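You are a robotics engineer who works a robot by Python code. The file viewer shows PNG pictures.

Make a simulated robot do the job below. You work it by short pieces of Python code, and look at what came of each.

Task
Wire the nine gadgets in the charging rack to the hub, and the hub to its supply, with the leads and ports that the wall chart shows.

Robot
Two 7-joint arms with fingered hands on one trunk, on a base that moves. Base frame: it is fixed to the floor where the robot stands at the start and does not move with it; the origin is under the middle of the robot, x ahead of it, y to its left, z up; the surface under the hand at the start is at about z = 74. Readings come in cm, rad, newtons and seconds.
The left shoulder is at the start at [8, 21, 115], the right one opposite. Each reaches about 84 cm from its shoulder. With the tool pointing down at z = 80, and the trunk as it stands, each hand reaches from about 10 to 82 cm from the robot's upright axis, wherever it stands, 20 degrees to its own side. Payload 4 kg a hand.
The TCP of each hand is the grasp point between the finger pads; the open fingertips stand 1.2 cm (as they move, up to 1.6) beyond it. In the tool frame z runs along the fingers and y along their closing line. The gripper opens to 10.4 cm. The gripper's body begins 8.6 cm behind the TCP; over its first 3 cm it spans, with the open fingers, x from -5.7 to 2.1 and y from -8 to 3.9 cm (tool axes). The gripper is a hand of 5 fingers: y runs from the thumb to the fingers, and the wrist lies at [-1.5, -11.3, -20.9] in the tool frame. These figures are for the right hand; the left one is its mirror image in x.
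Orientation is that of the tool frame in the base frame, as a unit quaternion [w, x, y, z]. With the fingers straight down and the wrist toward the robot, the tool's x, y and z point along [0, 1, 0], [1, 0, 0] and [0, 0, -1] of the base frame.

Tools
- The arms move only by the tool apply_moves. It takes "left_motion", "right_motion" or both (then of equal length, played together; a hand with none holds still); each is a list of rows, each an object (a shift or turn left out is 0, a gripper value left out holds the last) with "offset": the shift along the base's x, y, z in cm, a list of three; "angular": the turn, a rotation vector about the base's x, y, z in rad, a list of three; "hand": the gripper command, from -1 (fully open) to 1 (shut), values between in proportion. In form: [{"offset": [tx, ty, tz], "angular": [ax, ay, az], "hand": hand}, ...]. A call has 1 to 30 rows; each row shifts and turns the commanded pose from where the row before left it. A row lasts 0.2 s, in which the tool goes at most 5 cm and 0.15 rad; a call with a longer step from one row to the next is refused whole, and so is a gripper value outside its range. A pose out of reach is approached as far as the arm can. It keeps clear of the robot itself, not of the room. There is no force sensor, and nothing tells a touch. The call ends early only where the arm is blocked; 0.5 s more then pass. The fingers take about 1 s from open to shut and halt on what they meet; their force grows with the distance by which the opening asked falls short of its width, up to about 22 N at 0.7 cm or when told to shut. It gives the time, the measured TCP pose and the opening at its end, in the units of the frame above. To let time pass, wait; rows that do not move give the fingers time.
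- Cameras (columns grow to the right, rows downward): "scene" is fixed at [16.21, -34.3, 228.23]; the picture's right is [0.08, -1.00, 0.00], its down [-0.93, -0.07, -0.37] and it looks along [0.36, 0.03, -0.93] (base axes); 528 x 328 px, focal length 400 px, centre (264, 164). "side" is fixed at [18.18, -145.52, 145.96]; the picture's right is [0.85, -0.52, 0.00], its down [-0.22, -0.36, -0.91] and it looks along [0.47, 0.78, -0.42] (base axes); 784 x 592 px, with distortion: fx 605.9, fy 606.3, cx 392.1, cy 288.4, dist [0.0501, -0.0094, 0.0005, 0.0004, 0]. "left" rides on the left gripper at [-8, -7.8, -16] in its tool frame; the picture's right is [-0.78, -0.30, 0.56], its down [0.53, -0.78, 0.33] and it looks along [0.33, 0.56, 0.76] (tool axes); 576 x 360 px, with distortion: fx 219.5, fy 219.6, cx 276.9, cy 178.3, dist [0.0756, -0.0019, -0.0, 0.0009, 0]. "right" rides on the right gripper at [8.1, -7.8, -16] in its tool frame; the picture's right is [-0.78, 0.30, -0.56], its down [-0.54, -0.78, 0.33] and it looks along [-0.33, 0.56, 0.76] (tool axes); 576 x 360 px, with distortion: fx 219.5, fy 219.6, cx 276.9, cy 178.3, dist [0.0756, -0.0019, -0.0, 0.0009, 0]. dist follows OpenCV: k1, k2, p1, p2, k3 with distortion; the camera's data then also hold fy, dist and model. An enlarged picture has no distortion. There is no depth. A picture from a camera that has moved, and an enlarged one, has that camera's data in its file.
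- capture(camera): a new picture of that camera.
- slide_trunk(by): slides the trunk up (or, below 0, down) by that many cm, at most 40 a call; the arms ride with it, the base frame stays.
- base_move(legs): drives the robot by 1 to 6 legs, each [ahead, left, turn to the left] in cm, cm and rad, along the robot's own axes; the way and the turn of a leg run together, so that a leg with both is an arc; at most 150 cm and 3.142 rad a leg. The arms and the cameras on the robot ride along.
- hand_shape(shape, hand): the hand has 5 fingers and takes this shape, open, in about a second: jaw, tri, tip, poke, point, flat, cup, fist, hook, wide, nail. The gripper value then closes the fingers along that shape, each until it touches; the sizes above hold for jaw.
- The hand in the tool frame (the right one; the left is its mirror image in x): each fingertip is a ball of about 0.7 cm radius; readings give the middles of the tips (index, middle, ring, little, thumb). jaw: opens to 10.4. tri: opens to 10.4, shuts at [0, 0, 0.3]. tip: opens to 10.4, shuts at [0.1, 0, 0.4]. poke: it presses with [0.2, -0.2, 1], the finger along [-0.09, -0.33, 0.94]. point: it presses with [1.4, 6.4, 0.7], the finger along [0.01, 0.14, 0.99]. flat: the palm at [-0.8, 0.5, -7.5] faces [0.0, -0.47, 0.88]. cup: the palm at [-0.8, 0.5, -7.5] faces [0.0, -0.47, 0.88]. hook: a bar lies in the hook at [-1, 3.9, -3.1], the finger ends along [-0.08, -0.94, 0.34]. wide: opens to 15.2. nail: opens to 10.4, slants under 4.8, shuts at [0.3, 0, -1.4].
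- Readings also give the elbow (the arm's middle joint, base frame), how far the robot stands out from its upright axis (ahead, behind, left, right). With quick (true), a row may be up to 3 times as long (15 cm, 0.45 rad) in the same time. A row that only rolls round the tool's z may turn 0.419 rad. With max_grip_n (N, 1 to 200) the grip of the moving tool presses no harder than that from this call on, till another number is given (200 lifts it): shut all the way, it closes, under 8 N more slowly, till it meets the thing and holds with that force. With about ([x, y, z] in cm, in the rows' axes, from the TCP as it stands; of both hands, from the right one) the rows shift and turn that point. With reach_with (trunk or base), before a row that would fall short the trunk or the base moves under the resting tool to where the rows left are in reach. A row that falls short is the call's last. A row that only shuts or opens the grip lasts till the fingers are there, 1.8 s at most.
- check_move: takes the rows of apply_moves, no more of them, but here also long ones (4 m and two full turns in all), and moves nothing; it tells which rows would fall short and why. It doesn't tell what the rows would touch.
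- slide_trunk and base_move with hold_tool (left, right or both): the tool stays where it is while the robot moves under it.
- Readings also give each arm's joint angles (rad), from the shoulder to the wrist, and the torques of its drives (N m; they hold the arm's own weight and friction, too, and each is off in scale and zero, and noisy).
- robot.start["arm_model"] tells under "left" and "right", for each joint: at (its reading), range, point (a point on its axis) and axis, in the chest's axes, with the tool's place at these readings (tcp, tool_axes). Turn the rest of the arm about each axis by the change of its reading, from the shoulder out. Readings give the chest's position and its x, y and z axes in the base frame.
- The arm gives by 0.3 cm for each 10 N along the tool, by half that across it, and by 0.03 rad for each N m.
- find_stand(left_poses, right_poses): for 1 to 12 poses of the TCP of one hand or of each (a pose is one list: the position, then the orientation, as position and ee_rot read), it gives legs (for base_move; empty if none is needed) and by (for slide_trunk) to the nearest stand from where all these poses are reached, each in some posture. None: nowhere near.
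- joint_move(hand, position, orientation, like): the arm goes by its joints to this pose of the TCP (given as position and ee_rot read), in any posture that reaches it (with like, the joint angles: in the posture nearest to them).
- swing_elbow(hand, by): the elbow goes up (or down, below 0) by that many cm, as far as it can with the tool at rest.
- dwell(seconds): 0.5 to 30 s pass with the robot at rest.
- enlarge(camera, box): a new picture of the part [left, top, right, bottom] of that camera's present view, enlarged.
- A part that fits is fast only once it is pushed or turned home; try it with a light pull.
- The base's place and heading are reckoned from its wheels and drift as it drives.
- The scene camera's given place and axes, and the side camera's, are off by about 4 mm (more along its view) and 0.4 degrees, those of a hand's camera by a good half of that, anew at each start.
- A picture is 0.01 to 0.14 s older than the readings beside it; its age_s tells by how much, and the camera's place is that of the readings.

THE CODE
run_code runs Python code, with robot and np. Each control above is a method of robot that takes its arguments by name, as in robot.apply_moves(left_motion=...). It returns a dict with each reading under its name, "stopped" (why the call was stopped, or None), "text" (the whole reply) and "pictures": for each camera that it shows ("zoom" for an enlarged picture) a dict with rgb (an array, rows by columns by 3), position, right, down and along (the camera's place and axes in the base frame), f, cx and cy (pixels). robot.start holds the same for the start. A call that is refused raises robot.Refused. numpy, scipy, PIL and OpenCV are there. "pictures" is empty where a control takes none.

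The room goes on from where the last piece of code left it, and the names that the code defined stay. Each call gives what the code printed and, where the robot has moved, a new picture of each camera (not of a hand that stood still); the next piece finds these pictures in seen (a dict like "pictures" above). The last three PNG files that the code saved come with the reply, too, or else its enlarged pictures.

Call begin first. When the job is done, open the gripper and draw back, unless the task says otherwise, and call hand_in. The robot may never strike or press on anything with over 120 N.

Request:
begin()

```text
The code runs in /workdir/runs/start0.
time_s: 0.0
left_position: [57.54, 1.59, 103.53]
left_ee_rot: [-0.001, 0.707, 0.707, 0.0]
left_opening: 10.36
left_shape: jaw
left_fingertips: [[-0.66, 5.85, 0.32], [1.15, 5.92, 0.34], [2.76, 5.99, 0.07], [4.36, 5.63, -1.83], [0.03, -5.9, 0.21]]
left_joint angles: [-0.382, 1.084, -0.08, 1.424, -0.201, -1.906, 0.316]
left_joint torques: [-0.14, 13.83, -0.21, 3.66, -0.22, 0.79, 0.01]
left_elbow: [31.93, 11.52, 99.29]
right_position: [38.45, -40.11, 102.14]
right_ee_rot: [-0.001, 0.707, 0.707, 0.001]
right_opening: 10.36
right_shape: jaw
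right_fingertips: [[0.56, 5.79, 0.35], [-1.09, 5.87, 0.41], [-2.78, 5.91, -0.03], [-4.27, 5.71, -1.94], [0.08, -5.9, 0.16]]
right_joint angles: [1.276, 0.951, -0.517, 2.004, 1.025, -2.014, 0.021]
right_joint torques: [-1.53, 9.48, 2.53, 0.58, -0.04, 0.79, 0.13]
right_elbow: [13.79, -43.52, 96.09]
trunk travel left (down, up): [-52.5, 31.5]
robot x, y, heading: [0.13, 0.33, -0.006]
stands out: [65.1, 27.0, 29.2, 51.0]
chest position: [0.31, -0.19, 114.9]
chest axes: [[1.0, 0.0, -0.0025], [0.0, 1.0, 0.0014], [0.0025, -0.0014, 1.0]]
at 0 s; pictures: scene, right, left, side
```

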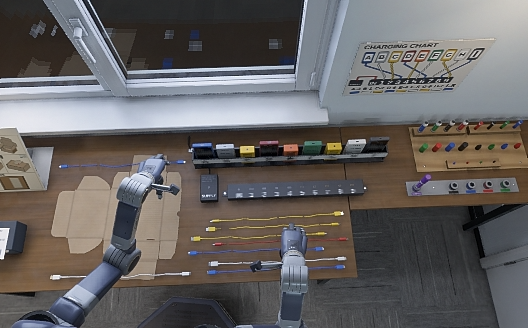

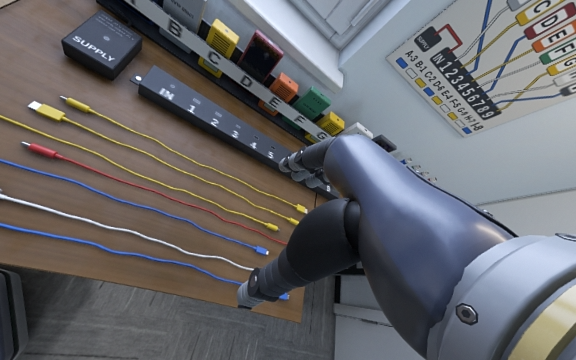

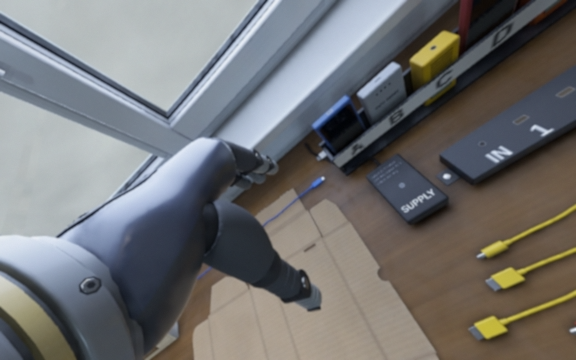

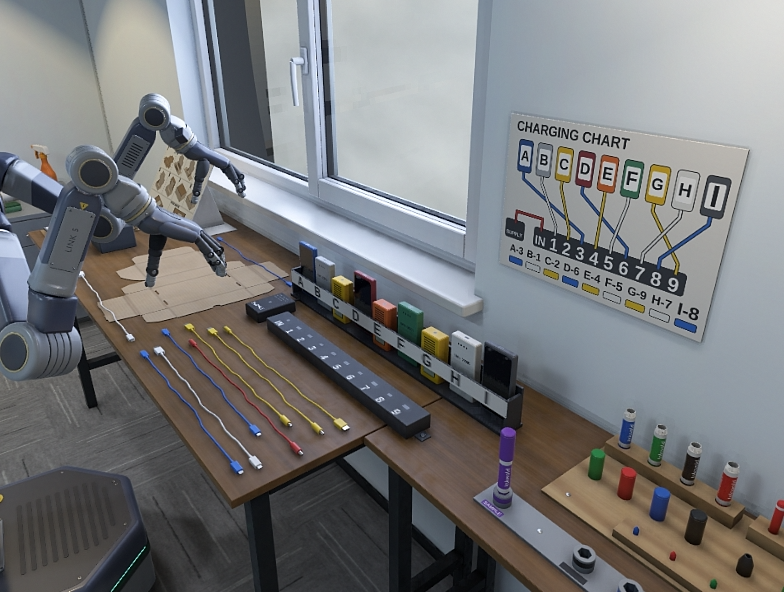

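```python
import numpy as np, cv2
from PIL import Image
print(robot.start.keys())
print(robot.start['arm_model'])
def sv(p,name): Image.fromarray(p['rgb'] if isinstance(p,dict) else p).save(name)
r=robot.enlarge(camera='side',box=[490,100,760,350]); sv(r['pictures']['zoom'],'a.png')
print({k:v for k,v in r['pictures']['zoom'].items() if k!='rgb'}, r['pictures']['zoom']['rgb'].shape)
r=robot.enlarge(camera='scene',box=[180,130,400,290]); sv(r['pictures']['zoom'],'b.png')
r=robot.enlarge(camera='scene',box=[30,130,220,300]); sv(r['pictures']['zoom'],'c.png')
```

```text
dict_keys(['stopped', 'text', 'time_s', 'left_position', 'left_ee_rot', 'left_opening', 'left_shape', 'left_fingertips', 'left_joint angles', 'left_joint torques', 'left_elbow', 'right_position', 'right_ee_rot', 'right_opening', 'right_shape', 'right_fingertips', 'right_joint angles', 'right_joint torques', 'right_elbow', 'trunk travel left (down, up)', 'robot x, y, heading', 'stands out', 'chest position', 'chest axes', 'pictures', 'arm_model'])
{'left': {'at': [-0.38153, 1.08333, -0.08011, 1.42471, -0.20036, -1.90503, 0.3159], 'range': [[-1.8675, 1.8675], [-1.15192, 2.16421], [-2.56563, 2.56563], [0.03491, 2.56563], [-2.86234, 2.86234], [-2.00713, 2.00713], [-3.00197, 3.00197]], 'point': [[7.7, 21.17, 7.0], [7.72, 21.16, 0.0], [15.11, 18.19, -4.19], [31.55, 11.77, -15.74], [35.0, 9.54, -6.84], [45.54, 3.58, 9.58], [49.78, 3.57, 4.0]], 'axis': [[-0.0025, 0.0014, 1.0], [-0.3723, -0.9281, 0.0004], [-0.8211, 0.3295, 0.466], [-0.4057, -0.9113, -0.0704], [-0.5167, 0.2922, -0.8048], [-0.2474, -0.9508, -0.1863], [-0.6047, 0.0013, 0.7964]], 'slides': [False, False, False, False, False, False, False], 'tcp': [56.97, 2.05, -11.3], 'tool_axes': [[0.0, 1.0, -0.0016], [1.0, 0.0, 0.0037], [0.0037, -0.0016, -1.0]]}, 'right':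 {'at': [1.27584, 0.95138, -0.51644, 2.00399, 1.02416, -2.01341, 0.02042], 'range': [[-1.8675, 1.8675], [-1.15192, 2.16421], [-2.56563, 2.56563], [0.03491, 2.56563], [-2.86234, 2.86234], [-2.00713, 2.00713], [-3.00197, 3.00197]], 'point': [[7.7, -20.83, 7.06], [7.72, -20.84, 0.06], [9.86, -27.86, -5.15], [13.62, -43.56, -18.73], [17.09, -41.67, -9.75], [26.49, -41.26, 8.35], [30.72, -41.27, 2.78]], 'axis': [[0.0025, -0.0014, -1.0], [-0.9568, -0.2906, -0.0019], [0.2381, -0.7799, -0.5788], [-0.7497, -0.5264, 0.401], [0.4605, 0.0201, 0.8874], [0.0162, -0.9998, 0.0142], [0.6048, -0.0015, -0.7964]], 'slides': [False, False, False, False, False, False, False], 'tcp': [37.91, -39.8, -12.53], 'tool_axes': [[0.0, 1.0, -0.0019], [1.0, 0.0, 0.0038], [0.0038, -0.0019, -1.0]]}}
{'position': array([  18.18, -145.52,  145.96]), 'right': array([ 0.8544, -0.5196,  0.    ]), 'down': array([-0.2186, -0.3594, -0.9072]), 'along': array([ 0.4714,  0.7751, -0.4206]), 'f': 1441.0, 'cx': -153.8, 'cy': 445.1, 'age_s': 0.043} (591, 784, 3)
at 0 s; pictures: a.png, b.png, c.png
```

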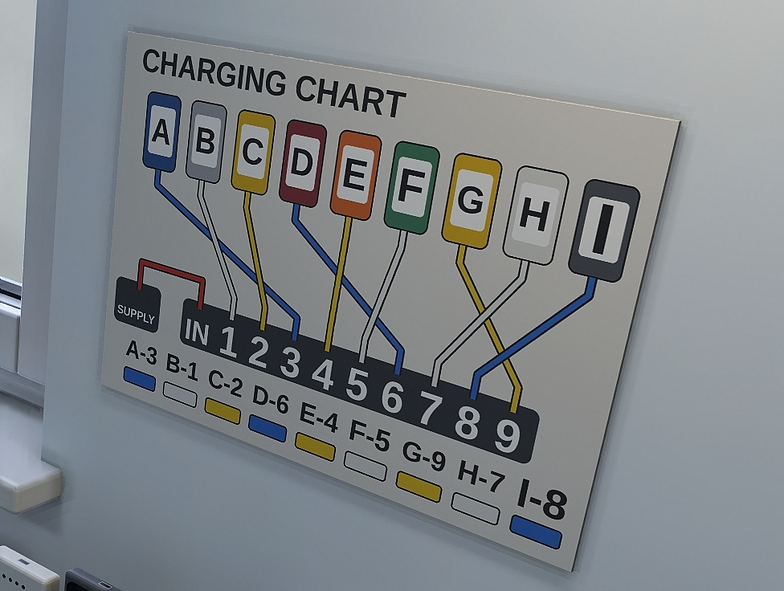

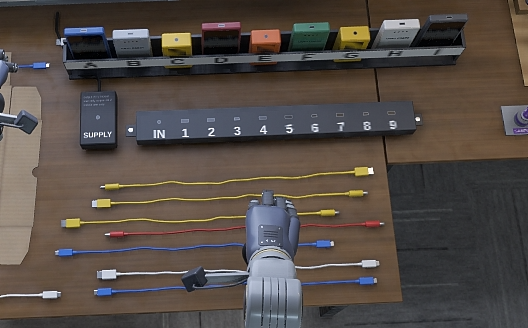

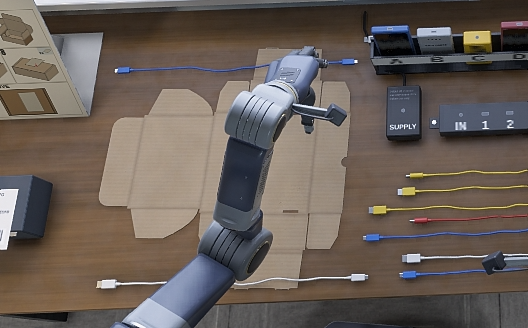

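```python
def zoom(cam,box,name=None):
    r=robot.enlarge(camera=cam,box=box); p=r['pictures']['zoom']
    if name: sv(p,name)
    return p
zoom('side',[230,220,400,360],'a.png')
zoom('side',[360,290,540,450],'b.png')
zoom('side',[20,180,330,420],'c.png')
```

```text
at 0 s; pictures: a.png, b.png, c.png
```

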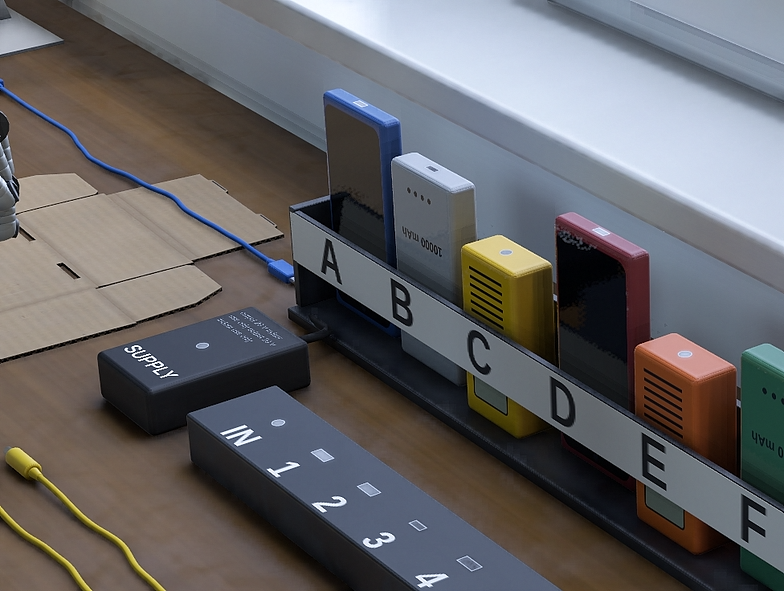

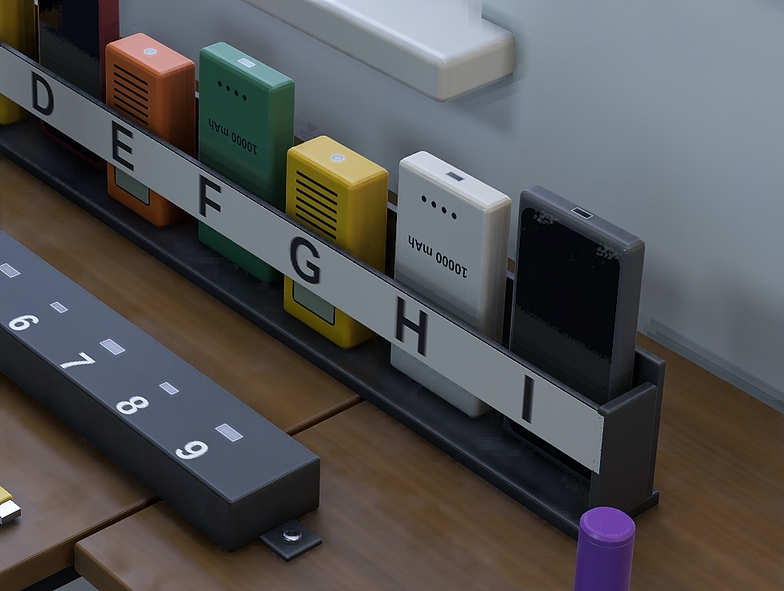

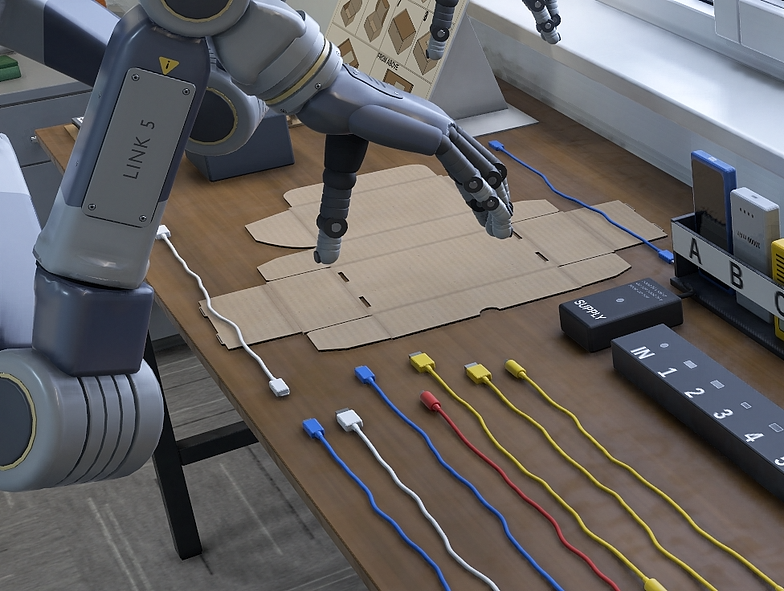

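```python
zoom('side',[120,310,260,400],'a.png')
zoom('side',[220,390,360,490],'b.png')
zoom('scene',[0,100,264,300],'c.png')
```

```text
at 0 s; pictures: a.png, b.png, c.png
```

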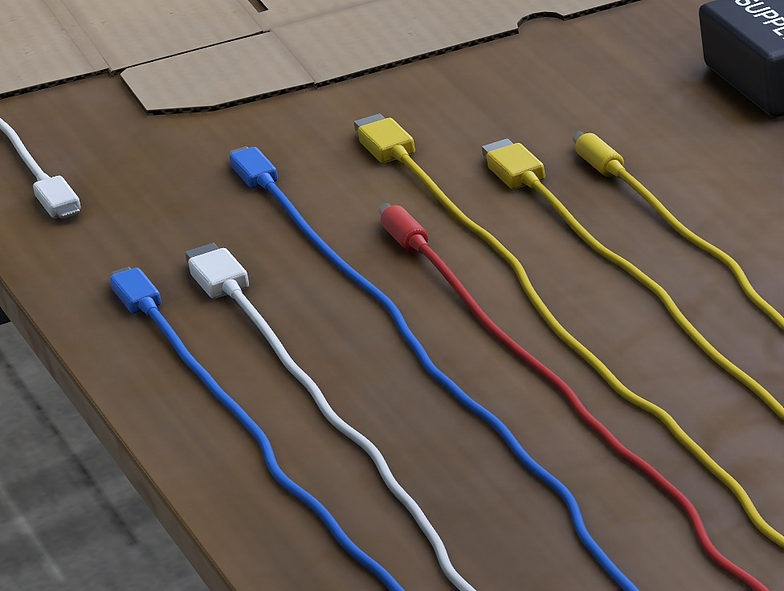

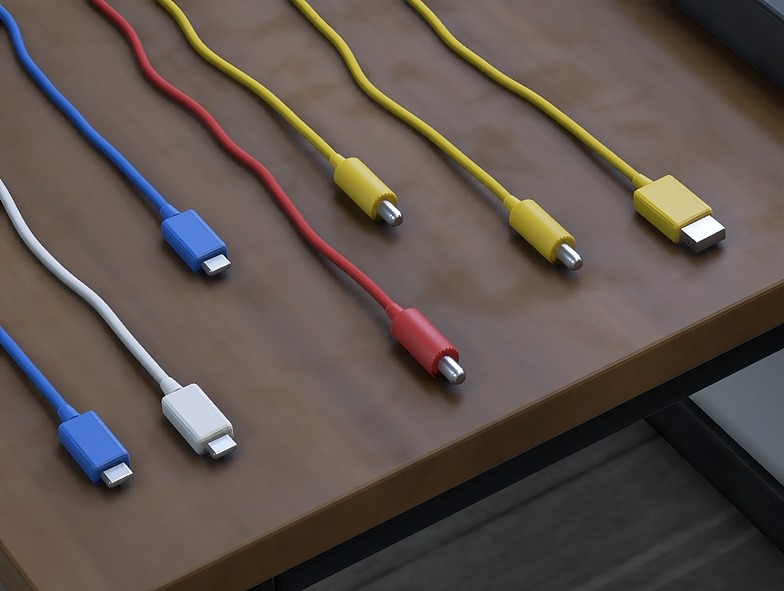

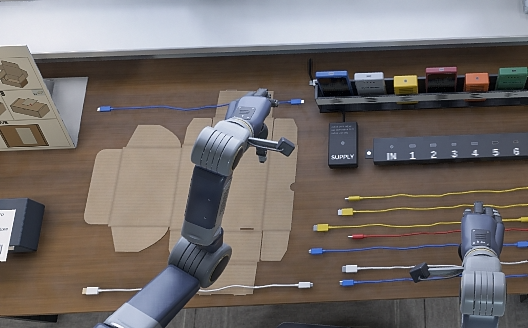

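```python
zoom('scene',[170,135,260,190],'a.png')
zoom('left',[290,110,390,180],'b.png')
zoom('scene',[310,120,400,175],'c.png')
```

```text
at 0 s; pictures: a.png, b.png, c.png
```

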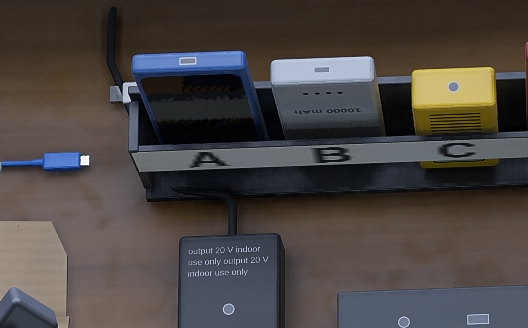

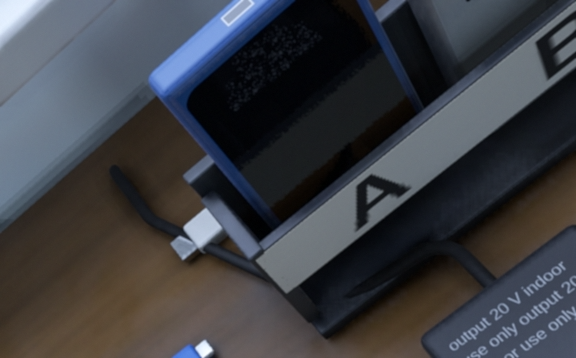

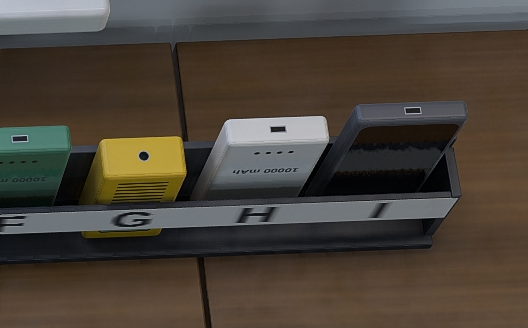

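```python
import time
from scipy.spatial.transform import Rotation as Rot
np.set_printoptions(precision=2,suppress=True,linewidth=160)
def ray(p,uv):
    u,v=uv
    if 'dist' in p and p.get('dist') is not None:
        K=np.array([[p['f'],0,p['cx']],[0,p.get('fy',p['f']),p['cy']],[0,0,1.]])
        x,y=cv2.undistortPoints(np.array([[[u,v]]],float),K,np.array(p['dist'],float))[0,0]
    else:
        x,y=(u-p['cx'])/p['f'],(v-p['cy'])/p['f']
    d=np.array(p['along'])+x*np.array(p['right'])+y*np.array(p['down'])
    return np.array(p['position'],float),d/np.linalg.norm(d)
def onz(p,uv,z):
    o,d=ray(p,uv); return o+d*(z-o[2])/d[2]
def proj(p,X):
    X=np.array(X,float)-np.array(p['position'])
    x,y,z=X@np.array(p['right']),X@np.array(p['down']),X@np.array(p['along'])
    x,y=x/z,y/z
    if 'dist' in p and p.get('dist') is not None:
        k1,k2,p1,p2,k3=p['dist']; r2=x*x+y*y; s=1+k1*r2+k2*r2*r2+k3*r2**3
        x,y=x*s+2*p1*x*y+p2*(r2+2*x*x), y*s+p1*(r2+2*y*y)+2*p2*x*y
    return np.stack([p['cx']+p['f']*x,p['cy']+p.get('fy',p['f'])*y],-1)
def tri(*obs):
    A=np.zeros((3,3));b=np.zeros(3);rs=[]
    for p,uv in obs:
        o,d=ray(p,uv);M=np.eye(3)-np.outer(d,d);A+=M;b+=M@o;rs.append((o,M))
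    X=np.linalg.solve(A,b)
    return X,np.array([np.linalg.norm(M@(X-o)) for o,M in rs])
S0=robot.start['pictures']
print({k:v for k,v in S0['right'].items() if k!='rgb'})
sa=zoom('side',[230,220,400,360]); sb=zoom('side',[360,290,540,450])
ca=zoom('scene',[170,135,260,190]); cc=zoom('scene',[310,120,400,175]); cb=zoom('scene',[180,130,400,290])
print('A',tri((sa,(360,103)),(ca,(187,61))))
print('B',tri((sa,(432,168)),(ca,(322,70))))
print('C',tri((sa,(506,252)),(ca,(453,87))))
print('SUP',tri((sa,(202,346)),(ca,(228,309))))
print('IN',tri((sa,(278,423)),(ca,(404,322))))
print('1',tri((sa,(322,455)),(ca,(478,319))))
print('F',tri((sb,(246,62)),(cc,(20,138))))
print('G',tri((sb,(337,158)),(cc,(144,156))))
print('H',tri((sb,(455,176)),(cc,(278,129))))
print('I',tri((sb,(582,213)),(cc,(413,110))))
print('9',tri((sb,(229,432)),(cb,(392,113))))
sp=zoom('side',[220,390,360,490])
for n,a,b in [('yA',(720,238),(372,171)),('red',(459,378),(384,224)),('blue',(122,482),(378,281))]:
    print(n,tri((sp,a),(cb,b)))
for n,uv in [('table corner',(402,302)),('rack fl',(67,78)),('rack fr',(456,66))]: print(n,onz(cb,uv,74))
print('wall',onz(cc,(200,42),74),onz(cc,(500,30),74))
print('white plug',onz(ca,(112,93),74.8),onz(ca,(128,93),75))
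```

```text
{'position': array([ 30.66, -31.99, 118.1 ]), 'right': array([ 0.3 , -0.78,  0.56]), 'down': array([-0.78, -0.54, -0.33]), 'along': array([ 0.56, -0.33, -0.76]), 'f': 219.5, 'cx': 276.9, 'cy': 178.3, 'fy': 219.6, 'dist': array([ 0.08, -0.  , -0.  ,  0.  ,  0.  ]), 'model': 'radial', 'age_s': 0.022}
A (array([76.79, -5.87, 89.18]), array([0.26, 0.26]))
B (array([ 77.54, -14.45,  87.63]), array([0.28, 0.28]))
C (array([ 78.09, -22.93,  85.19]), array([0.3, 0.3]))
SUP (array([64.22, -8.56, 76.63]), array([0.29, 0.29]))
IN (array([ 64.23, -20.56,  76.71]), array([0.3, 0.3]))
1 (array([ 64.82, -25.54,  76.76]), array([0.3, 0.3]))
F (array([ 81.62, -48.3 ,  87.71]), array([0.27, 0.27]))
G (array([ 82.11, -56.83,  85.28]), array([0.29, 0.29]))
H (array([ 83.65, -65.22,  87.73]), array([0.32, 0.32]))
I (array([ 84.92, -73.65,  89.35]), array([0.3, 0.3]))
9 (array([ 69.56, -65.48,  76.96]), array([0.35, 0.35]))
yA (array([ 58.71, -62.28,  73.87]), array([0.52, 0.52]))
red (array([ 48.45, -64.5 ,  74.14]), array([0.38, 0.38]))
blue (array([ 37.89, -63.42,  74.03]), array([0.37, 0.37]))
table corner [ 34.14 -67.74  74.  ]
rack fl [72.5  -0.86 74.  ]
rack fr [ 81.3  -78.89  74.  ]
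wall [ 96.45 -62.44  74.  ] [ 99.18 -84.37  74.  ]
white plug [79.86  2.1  74.8 ] [79.87  0.92 75.  ]
at 0 s; pictures: 017_zoom.png, 018_zoom.png, 019_zoom.png
```

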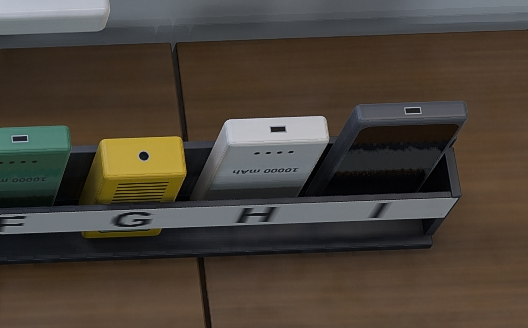

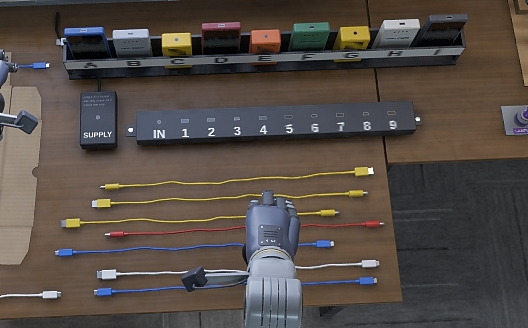

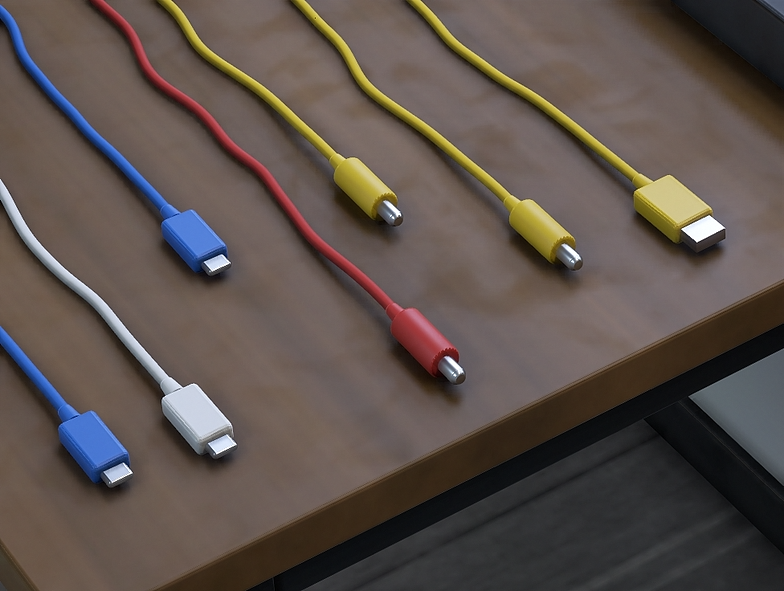

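```python
def rows(n,**k): return [dict(k) for _ in range(n)]
for sh in ['tri','tip','nail']:
    r=robot.hand_shape(shape=sh,hand='right')
    print(sh,'open',r['right_opening'],r['right_fingertips'])
    for g in [0,0.4,0.6,0.75,1.0]:
        r=robot.apply_moves(right_motion=[{'hand':g}])
        print(sh,g,r['right_opening'],r['right_fingertips'],r['time_s'])
        if g==0.75:
            p=zoom('side',[120,190,270,300],sh+'.png')
print(r['text'])
print(r['pictures'].keys())
```

```text
tri open 10.19 [[0.82, 5.73, 0.26], [-0.96, 5.9, 0.41], [-2.45, -0.89, -5.04], [-3.6, -0.93, -5.5], [0.08, -5.9, 0.16]]
tri 0 5.07 [[0.83, 3.31, 0.43], [-0.92, 3.32, 0.27], [-2.5, -0.73, -5.51], [-3.6, -0.76, -6.18], [-0.11, -3.32, 0.3]] 3.0
tri 0.4 3.19 [[0.86, 2.33, 0.39], [-0.89, 2.2, 0.36], [-2.5, -0.73, -5.51], [-3.67, -0.79, -6.23], [0.02, -2.33, 0.32]] 4.5
tri 0.6 2.15 [[0.81, 1.85, 0.33], [-0.84, 1.78, 0.47], [-2.5, -0.73, -5.51], [-3.67, -0.87, -6.19], [-0.04, -1.81, 0.29]] 5.6
tri 0.75 1.0 [[0.81, 1.3, 0.38], [-0.85, 1.26, 0.38], [-2.55, -0.68, -5.65], [-3.71, -0.79, -6.29], [-0.03, -1.4, 0.25]] 6.9
tri 1.0 0.0 [[0.97, 0.27, 0.37], [-0.86, 0.37, 0.4], [-2.56, -0.68, -5.73], [-3.69, -0.81, -6.29], [-0.01, -0.35, 0.15]] 7.8
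tip open 9.79 [[0.08, 5.63, 0.27], [-0.83, -0.53, -4.44], [-2.49, -0.74, -5.55], [-3.6, -0.73, -6.27], [-0.06, -5.37, 0.42]]
tip 0 5.08 [[0.0, 3.33, 0.41], [-0.98, -0.39, -4.64], [-2.49, -0.74, -5.55], [-3.72, -0.7, -6.18], [-0.02, -3.36, 0.26]] 10.7
tip 0.4 3.15 [[-0.03, 2.2, 0.4], [-0.98, -0.39, -4.64], [-2.56, -0.73, -5.49], [-3.59, -0.76, -6.15], [-0.03, -2.17, 0.28]] 11.9
tip 0.6 1.87 [[0.09, 1.38, 0.21], [-0.98, -0.39, -4.64], [-2.45, -0.74, -5.62], [-3.71, -0.76, -6.21], [-0.01, -1.46, 0.19]] 13.1
tip 0.75 1.41 [[0.16, 1.31, 0.31], [-0.98, -0.39, -4.64], [-2.46, -0.67, -5.47], [-3.6, -0.74, -6.17], [0.04, -1.42, 0.28]] 14.1
tip 1.0 0.0 [[0.28, 0.26, 0.42], [-0.94, -0.39, -4.88], [-2.49, -0.72, -5.75], [-3.66, -0.84, -6.46], [-0.13, -0.54, 0.21]] 15.2
nail open 9.51 [[0.03, 5.53, 0.34], [-0.95, -0.41, -4.82], [-2.55, -0.69, -5.53], [-3.66, -0.84, -6.46], [0.04, -5.48, 0.32]]
nail 0 4.16 [[0.16, 2.37, -1.19], [-0.88, -0.43, -4.93], [-2.54, -0.68, -5.77], [-3.66, -0.84, -6.46], [-0.02, -2.59, -1.12]] 17.9
nail 0.4 2.99 [[0.16, 2.17, -1.37], [-0.89, -0.33, -4.79], [-2.52, -0.71, -5.49], [-3.63, -0.81, -6.26], [0.15, -2.26, -1.43]] 19.5
nail 0.6 2.16 [[0.32, 1.81, -1.35], [-0.88, -0.35, -4.66], [-2.52, -0.71, -5.49], [-3.73, -0.82, -6.11], [0.23, -1.87, -1.47]] 20.8
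nail 0.75 1.22 [[0.28, 1.44, -1.31], [-0.88, -0.35, -4.66], [-2.52, -0.71, -5.49], [-3.76, -0.74, -6.17], [0.19, -1.37, -1.45]] 22.1
nail 1.0 0.0 [[0.39, 0.35, -1.38], [-0.91, -0.42, -4.91], [-2.49, -0.67, -5.54], [-3.58, -0.79, -6.32], [0.17, -0.65, -1.49]] 23.4
time_s: 23.4
left_position: [57.54, 1.57, 103.57]
left_ee_rot: [-0.001, 0.707, 0.707, 0.0]
left_opening: 10.36
left_shape: jaw
left_fingertips: [[-0.66, 5.85, 0.32], [1.15, 5.92, 0.34], [2.76, 5.99, 0.07], [4.36, 5.63, -1.83], [0.03, -5.9, 0.21]]
left_joint angles: [-0.382, 1.086, -0.08, 1.422, -0.201, -1.906, 0.316]
left_joint torques: [-0.17, 13.71, -0.22, 3.74, -0.24, 0.8, 0.02]
left_elbow: [31.93, 11.52, 99.29]
right_position: [38.39, -40.08, 102.32]
right_ee_rot: [-0.001, 0.707, 0.707, 0.001]
right_opening: 0.0
right_shape: nail
right_fingertips: [[0.39, 0.35, -1.38], [-0.91, -0.42, -4.91], [-2.49, -0.67, -5.54], [-3.58, -0.79, -6.32], [0.17, -0.65, -1.49]]
right_joint angles: [1.276, 0.955, -0.513, 2.005, 1.028, -2.019, 0.024]
right_joint torques: [-1.57, 10.0, 2.16, 0.51, -0.03, 0.71, 0.13]
right_elbow: [13.79, -43.52, 96.09]
right joints allow a turn about the tool's z of: [1.396, -2.094]
trunk travel left (down, up): [-52.5, 31.5]
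robot x, y, heading: [0.13, 0.33, -0.006]
stands out: [65.1, 27.0, 29.2, 51.1]
chest position: [0.31, -0.19, 114.9]
chest axes: [[1.0, 0.0, -0.0024], [0.0, 1.0, 0.0014], [0.0024, -0.0014, 1.0]]
dict_keys([])
at 23 s; pictures: scene, right, side, tri.png, tip.png, nail.png
```

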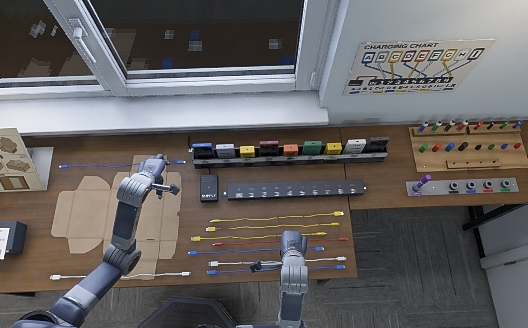

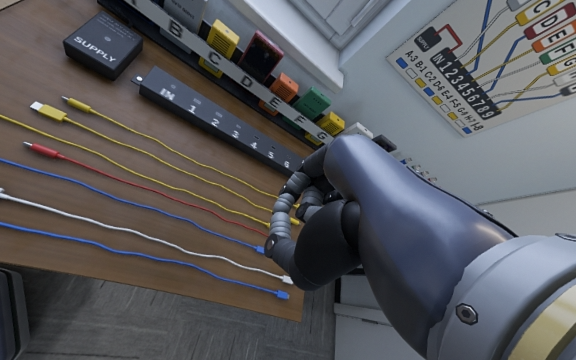

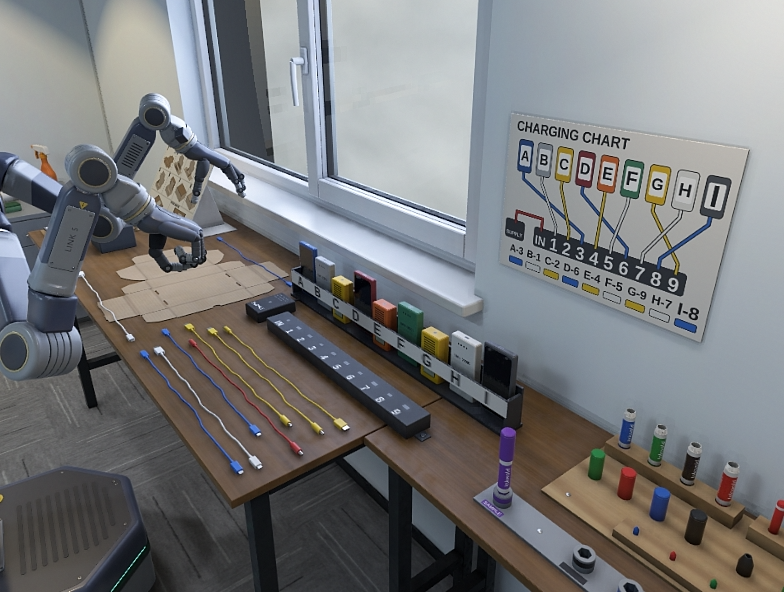

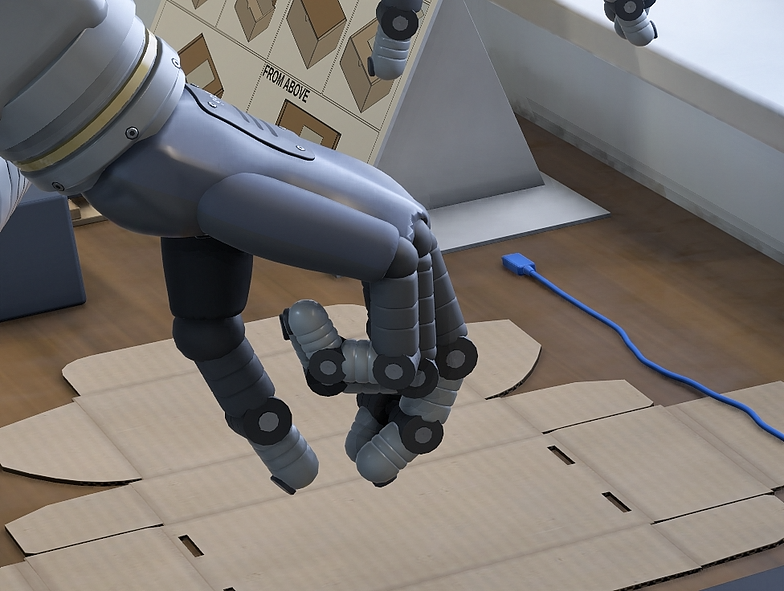

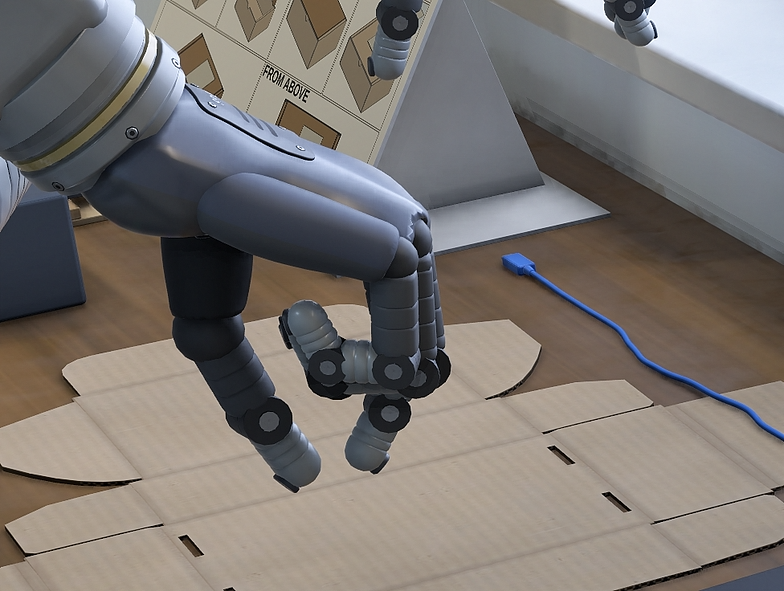

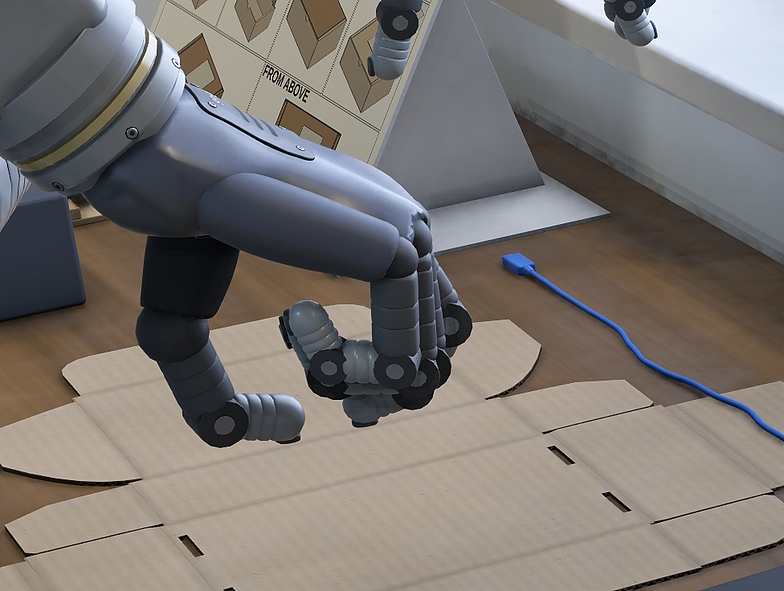

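```python
import copy
from scipy.optimize import least_squares
ST={}
def upd(r):
    for k,v in r.items():
        if k not in('pictures',): ST[k]=v
    return r
upd(r)
def q2R(q): return Rot.from_quat([q[1],q[2],q[3],q[0]]).as_matrix()
def R2q(R):
    x,y,z,w=Rot.from_matrix(R).as_quat(); return [float(w),float(x),float(y),float(z)]
def pose(h): return np.array(ST[h+'_position'],float), q2R(ST[h+'_ee_rot'])
def rv(v): return Rot.from_rotvec(v).as_matrix()
def logR(R): return Rot.from_matrix(R).as_rotvec()
def unit(v): v=np.array(v,float); return v/np.linalg.norm(v)
def mkrows(p0,R0,p1,R1,sp=4.0,sr=0.13):
    d=np.array(p1)-p0; w=logR(R1@R0.T)
    n=int(max(1,np.ceil(np.linalg.norm(d)/sp),np.ceil(np.linalg.norm(w)/sr)))
    return [{'offset':(d/n).tolist(),'angular':(w/n).tolist()} for _ in range(n)]
AM=robot.start['arm_model']
def fk(h,q,full=False):
    m=AM[h]; R=np.eye(3); t=np.zeros(3); pts=[];axs=[]
    for i in range(7):
        a=unit(m['axis'][i]); p=np.array(m['point'][i])
        pts.append(R@p+t); axs.append(R@a)
        Ri=rv(a*(q[i]-m['at'][i])); ti=p-Ri@p
        t=R@ti+t; R=R@Ri
    P=R@np.array(m['tcp'])+t; RR=R@np.array(m['tool_axes']).T
    return (P,RR,np.array(pts),np.array(axs)) if full else (P,RR)
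def chest(): return np.array(ST['chest position']),np.array(ST['chest axes']).T
for h in['left','right']:
    c,Rc=chest(); P,RR=fk(h,ST[h+'_joint angles']); print(c+Rc@P,pose(h)[0])
def ik(h,p,R,q0,c=None,Rc=None,iters=60,wn=0.15):
    if c is None: c,Rc=chest()
    pl=Rc.T@(np.array(p)-c); Rl=Rc.T@R; q=np.array(q0,float); rg=np.array(AM[h]['range']); mid=rg.mean(1); hw=(rg[:,1]-rg[:,0])/2
    for it in range(iters):
        P,RR,pts,axs=fk(h,q,True)
        e=np.r_[(pl-P)/30,logR(Rl@RR.T)]
        J=np.vstack([np.cross(axs,P-pts).T/30,axs.T])
        Jp=J.T@np.linalg.inv(J@J.T+1e-3*np.eye(6))
        g=-((q-mid)/hw)**5*wn if it<iters-10 else np.zeros(7)
        dq=Jp@e+(np.eye(7)-Jp@J)@g
        dq*=min(1,0.3/(np.abs(dq).max()+1e-9))
        q=np.clip(q+dq,rg[:,0]+0.02,rg[:,1]-0.02)
    P,RR,pts,axs=fk(h,q,True)
    err=np.linalg.norm(pl-P)+30*np.linalg.norm(logR(Rl@RR.T))
    return q,err,np.min(np.minimum(q-rg[:,0],rg[:,1]-q)),(Rc@pts.T).T+c
TH=np.radians(6.8); RT=rv([0,0,TH])
def T2B(v): return RT@np.array(v,float)
def B2T(v): return RT.T@np.array(v,float)
def Rzy(z,y):
    z=unit(z); y=np.array(y,float); y=unit(y-z*(y@z)); return np.c_[np.cross(y,z),y,z]
s=0.7071
cases={'pickR idx-down':([40,-69,75],Rzy([0,-s,-s],[1,0,0])),'pickL little-down':([40,-18,75],Rzy([0,s,-s],[1,0,0])),
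 'ins little-down hub':([61,-50,79],Rzy([s,0,-s],[0,-1,0])),'ins idx-down hub':([61,-50,79],Rzy([s,0,-s],[0,1,0])),
 'ins little-down rack':([75.6,-50,90],Rzy([s,0,-s],[0,-1,0])),'ins idx-down rack':([75.6,-50,90],Rzy([s,0,-s],[0,1,0]))}
rng=np.random.default_rng(0)
for cz in[115,130]:
  for n,(p,R) in cases.items():
    out=[]
    for bv in[0,-15,-30,-45,-60]:
        best=None
        for k in range(4):
            q0=np.array(ST['right_joint angles'])+(rng.normal(0,0.8,7) if k else 0)
            q,e,m,pts=ik('right',p,R,q0,np.array([0,bv,cz]),np.eye(3))
            sc=m if e<0.3 else -e
            if best is None or sc>best[0]: best=(sc,q,pts[3])
        out.append(round(best[0],2))
    print(cz,n,out)
print(robot.check_move(right_motion=[{'offset':[10,-15,-8]}]))
```

```text
[ 57.27   1.86 103.52] [ 57.54   1.57 103.57]
[ 38.07 -39.97 102.34] [ 38.39 -40.08 102.32]
115 pickR idx-down [np.float64(0.71), np.float64(0.8), np.float64(0.69), np.float64(0.64), np.float64(0.57)]
115 pickL little-down [np.float64(0.67), np.float64(0.75), np.float64(0.82), np.float64(0.45), np.float64(0.39)]
115 ins little-down hub [np.float64(1.17), np.float64(1.11), np.float64(0.62), np.float64(0.53), np.float64(-10.63)]
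115 ins idx-down hub [np.float64(-3.92), np.float64(0.67), np.float64(0.99), np.float64(1.23), np.float64(1.1)]
115 ins little-down rack [np.float64(0.56), np.float64(0.79), np.float64(0.7), np.float64(0.05), np.float64(-35.34)]
115 ins idx-down rack [np.float64(-38.37), np.float64(-9.32), np.float64(0.59), np.float64(0.66), np.float64(0.33)]
130 pickR idx-down [np.float64(0.56), np.float64(1.1), np.float64(0.25), np.float64(0.86), np.float64(0.42)]
130 pickL little-down [np.float64(0.89), np.float64(0.88), np.float64(0.65), np.float64(0.55), np.float64(-42.05)]
130 ins little-down hub [np.float64(0.6), np.float64(0.53), np.float64(0.27), np.float64(-3.24), np.float64(-48.17)]
130 ins idx-down hub [np.float64(-34.75), np.float64(0.08), np.float64(0.63), np.float64(0.81), np.float64(0.54)]
130 ins little-down rack [np.float64(-3.47), np.float64(0.32), np.float64(0.11), np.float64(-12.31), np.float64(-53.39)]
130 ins idx-down rack [np.float64(-53.95), np.float64(-22.12), np.float64(-6.16), np.float64(0.13), np.float64(-11.09)]
{'stopped': None, 'text': 'every row is in reach\nright fingertips at the last pose, as now bent (base frame): [[48.7, -54.6, 95.6], [47.9, -55.9, 99.1], [47.6, -57.5, 99.8], [47.5, -58.6, 100.5], [47.6, -54.8, 95.7]]', 'every row is in reach': '', 'right fingertips at the last pose, as now bent (base frame)': [[48.7, -54.6, 95.6], [47.9, -55.9, 99.1], [47.6, -57.5, 99.8], [47.5, -58.6, 100.5], [47.6, -54.8, 95.7]], 'pictures': {}}
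at 23 s; pictures: scene, side
```

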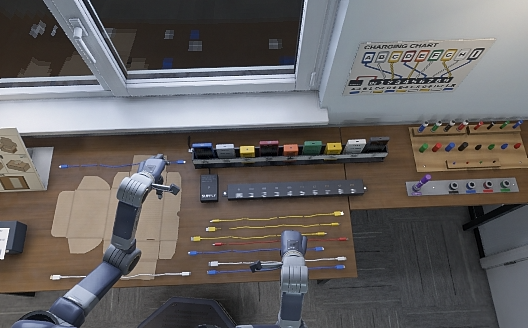

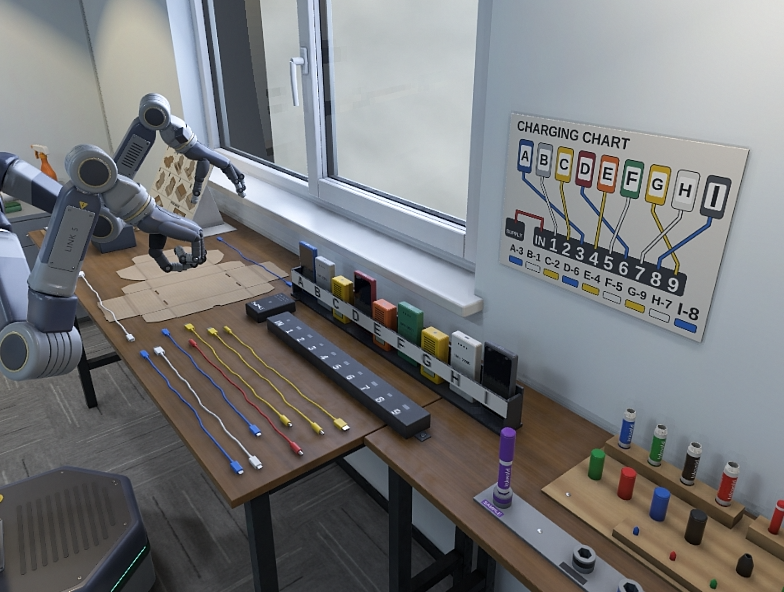

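```python
LOG=[]
def ap(h,rws,**k):
    out=None
    for i in range(0,len(rws),30):
        out=upd(robot.apply_moves(**{h+'_motion':rws[i:i+30]},**k))
        if out['stopped']: print('STOPPED',out['stopped']); break
    return out
def goto(h,p=None,R=None,sp=4.0,sr=0.13,**k):
    p0,R0=pose(h)
    if p is None:p=p0
    if R is None:R=R0
    r=ap(h,mkrows(p0,R0,p,R,sp,sr),**k)
    p1,R1=pose(h); e=np.array(p)-p1; w=logR(R@R1.T)
    if np.linalg.norm(e)>0.4 or np.linalg.norm(w)>0.03: print('goto err',h,e,w,r['text'][:300])
    return r
def grip(h,g,**k): return ap(h,[{'hand':float(g)}],**k)
def cap(cam):
    r=robot.capture(camera=cam); return r['pictures'][cam]
SZ={'scene':(528,328),'side':(784,592),'left':(576,360),'right':(576,360)}
CAM={}
def zoomat(cam,X,z=6,name=None,p=None):
    if p is None: p=cap(cam)
    u,v=proj(p,X); W,H=SZ[cam]; w,hh=W/z,H/z
    l=float(np.clip(u-w/2,0,W-w)); t=float(np.clip(v-hh/2,0,H-hh))
    q=zoom(cam,[int(round(l)),int(round(t)),int(round(l+w)),int(round(t+hh))],name); q['cam']=cam
    if cam in('left','right'): q['tool']=pose(cam)
    return q
upd(robot.hand_shape(shape='tip',hand='right')); grip('right',0.4)
Rdown=Rzy([0,0,-1],T2B([1,0,0]))
goto('right',T2B([50,-74,88]),Rdown)
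print(pose('right'),ST['right_joint angles'])
p=cap('right')
z1=zoomat('right',[48.4,-63,74],4,'a.png',p); z2=zoomat('right',[58.6,-61,74],6,'b.png',p); z3=zoomat('right',[40,-62,74],4,'c.png',p)
print({k:v for k,v in z2.items() if k!='rgb'})
```

```text
goto err right [ 1.71 -2.26 -1.08] [ 0.01 -0.01  0.01] time_s: 29.3
left_position: [57.53, 1.55, 103.57]
left_ee_rot: [-0.001, 0.707, 0.707, 0.0]
left_opening: 10.36
left_shape: jaw
left_fingertips: [[-0.66, 5.85, 0.32], [1.15, 5.92, 0.34], [2.76, 5.99, 0.07], [4.36, 5.63, -1.83], [0.03, -5.9, 0.21]]
left_joint angles: [-0.382, 1.084, -0.08, 1.426, -0.2
(array([ 56.7 , -65.3 ,  89.08]), array([[-0.11,  0.99, -0.01],
       [ 0.99,  0.11, -0.01],
       [-0.01, -0.01, -1.  ]])) [0.913, 1.466, -0.559, 0.063, 1.122, -1.183, -1.117]
{'position': array([ 48.2 , -58.  , 104.96]), 'right': array([ 0.38, -0.74,  0.56]), 'down': array([-0.72, -0.62, -0.32]), 'along': array([ 0.58, -0.28, -0.76]), 'f': 1320.6, 'cx': 765.2, 'cy': -16.0, 'age_s': 0.031, 'cam': 'right', 'tool': (array([ 56.7 , -65.3 ,  89.08]), array([[-0.11,  0.99, -0.01],
       [ 0.99,  0.11, -0.01],
       [-0.01, -0.01, -1.  ]]))}
at 29 s; pictures: scene, right, side, a.png, b.png, c.png
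```

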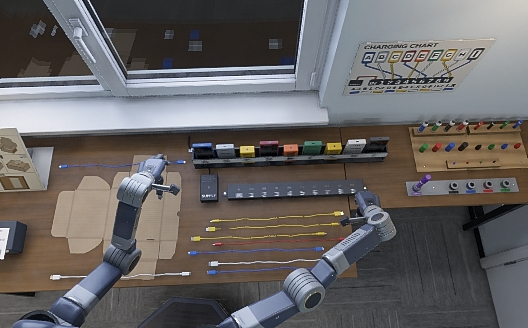

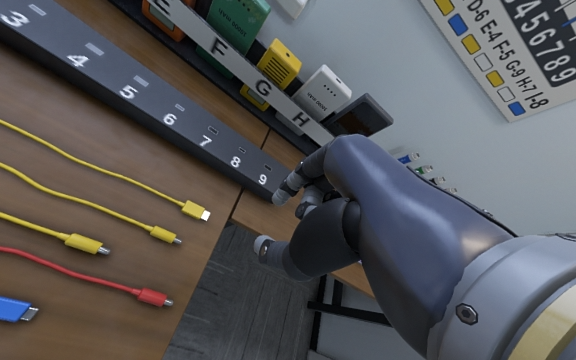

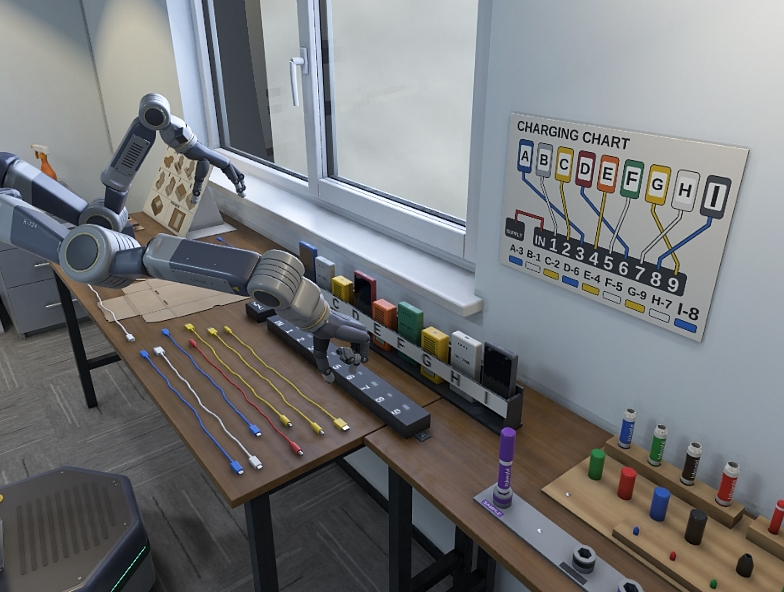

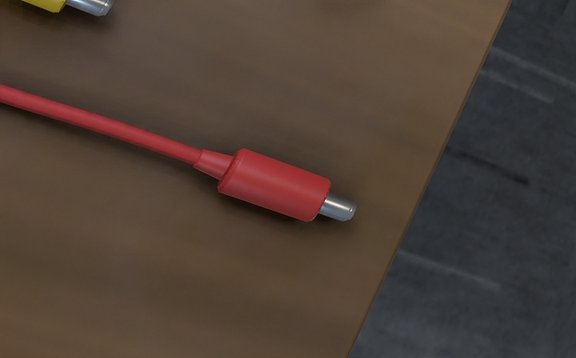

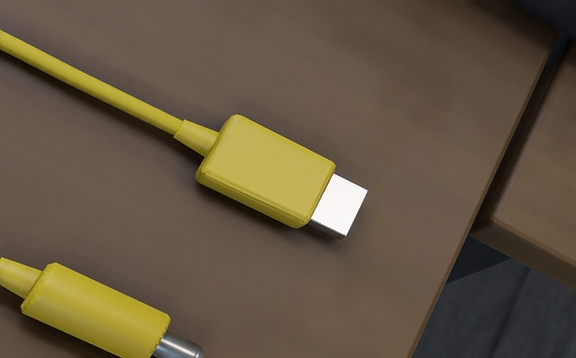

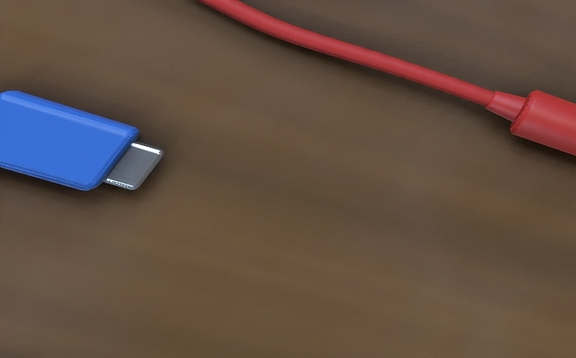

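```python
def ortho(p,c,half=(2.5,2.5),res=0.01,ax=None):
    # plane through c (base frame); picture right = -V, up = +U unless ax=(right,up)
    r_,u_=(T2B([0,-1,0]),T2B([1,0,0])) if ax is None else ax
    nx,ny=int(2*half[0]/res)+1,int(2*half[1]/res)+1
    a,b=np.meshgrid((np.arange(nx)-(nx-1)/2)*res,-(np.arange(ny)-(ny-1)/2)*res)
    X=np.array(c)+a[...,None]*r_+b[...,None]*u_
    uv=proj(p,X).astype(np.float32)
    return cv2.remap(p['rgb'],uv[...,0]-0.5,uv[...,1]-0.5,cv2.INTER_CUBIC)
def grid(im,res=0.01,step=0.5):
    im=im.copy(); H,W=im.shape[:2]; cy,cx=(H-1)/2,(W-1)/2; n=step/res
    for i in range(-40,41):
        for j in range(-40,41):
            x,y=int(round(cx+i*n)),int(round(cy+j*n))
            if 0<=x<W and 0<=y<H:
                cv2.drawMarker(im,(x,y),(255,0,255) if (i or j) else (0,255,0),cv2.MARKER_CROSS,(9 if i%2==0 and j%2==0 else 3) if (i or j) else 17,1)
    return im
ims=[grid(ortho(z1,onz(z1,(275,185),74.2),(3,1.5))),grid(ortho(z2,onz(z2,(268,168),74.4),(3,1.5))),grid(ortho(z3,onz(z3,(90,148),74.2),(3,1.5)))]
sv(np.vstack(ims),'a.png')
goto('right',[42,-35,100],Rdown)
print(ST['right_elbow'])
r=upd(robot.base_move(legs=[[0,-26.4,0],[8.2,0,0.124]])); print(r['text'])
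```

```text
goto err right [0.32 0.26 0.28] [-0.    0.01 -0.  ] time_s: 32.0
left_position: [57.59, 1.54, 103.54]
left_ee_rot: [-0.002, 0.707, 0.707, 0.0]
left_opening: 10.36
left_shape: jaw
left_fingertips: [[-0.66, 5.85, 0.32], [1.15, 5.92, 0.34], [2.76, 5.99, 0.07], [4.36, 5.63, -1.83], [0.03, -5.9, 0.21]]
left_joint angles: [-0.382, 1.086, -0.08, 1.421, -0.2
[12.53, -44.97, 97.18]
time_s: 35.4
left_position: [64.94, -16.98, 103.47]
left_ee_rot: [-0.001, 0.661, 0.751, 0.0]
left_opening: 10.36
left_shape: jaw
left_fingertips: [[-0.66, 5.85, 0.32], [1.15, 5.92, 0.34], [2.76, 5.99, 0.07], [4.36, 5.63, -1.83], [0.03, -5.9, 0.21]]
left_joint angles: [-0.382, 1.084, -0.08, 1.424, -0.201, -1.908, 0.316]
left_joint torques: [-0.53, 13.34, -0.55, 3.87, -0.26, 0.75, 0.06]
left_elbow: [38.2, -10.29, 99.14]
right_position: [54.02, -55.85, 99.87]
right_ee_rot: [0.002, 0.615, 0.789, 0.003]
right_opening: 2.96
right_shape: tip
right_fingertips: [[-0.01, 2.23, 0.39], [-0.88, -0.38, -4.67], [-2.5, -0.7, -5.54], [-3.59, -0.75, -6.1], [-0.06, -2.42, 0.31]]
right_joint angles: [1.321, 0.986, -0.792, 2.019, 1.089, -1.794, 0.099]
right_joint torques: [-1.18, 7.64, 3.39, 0.67, -0.04, 0.72, 0.06]
right_elbow: [26.58, -69.11, 97.46]
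trunk travel left (down, up): [-52.5, 31.5]
robot x, y, heading: [8.21, -25.67, 0.13]
stands out: [65.0, 27.0, 29.3, 51.9]
chest position: [8.42, -26.27, 114.96]
chest axes: [[0.9919, 0.1268, -0.0023], [-0.1268, 0.9919, 0.0012], [0.0024, -0.001, 1.0]]
at 35 s; pictures: scene, right, left, side, a.png
```

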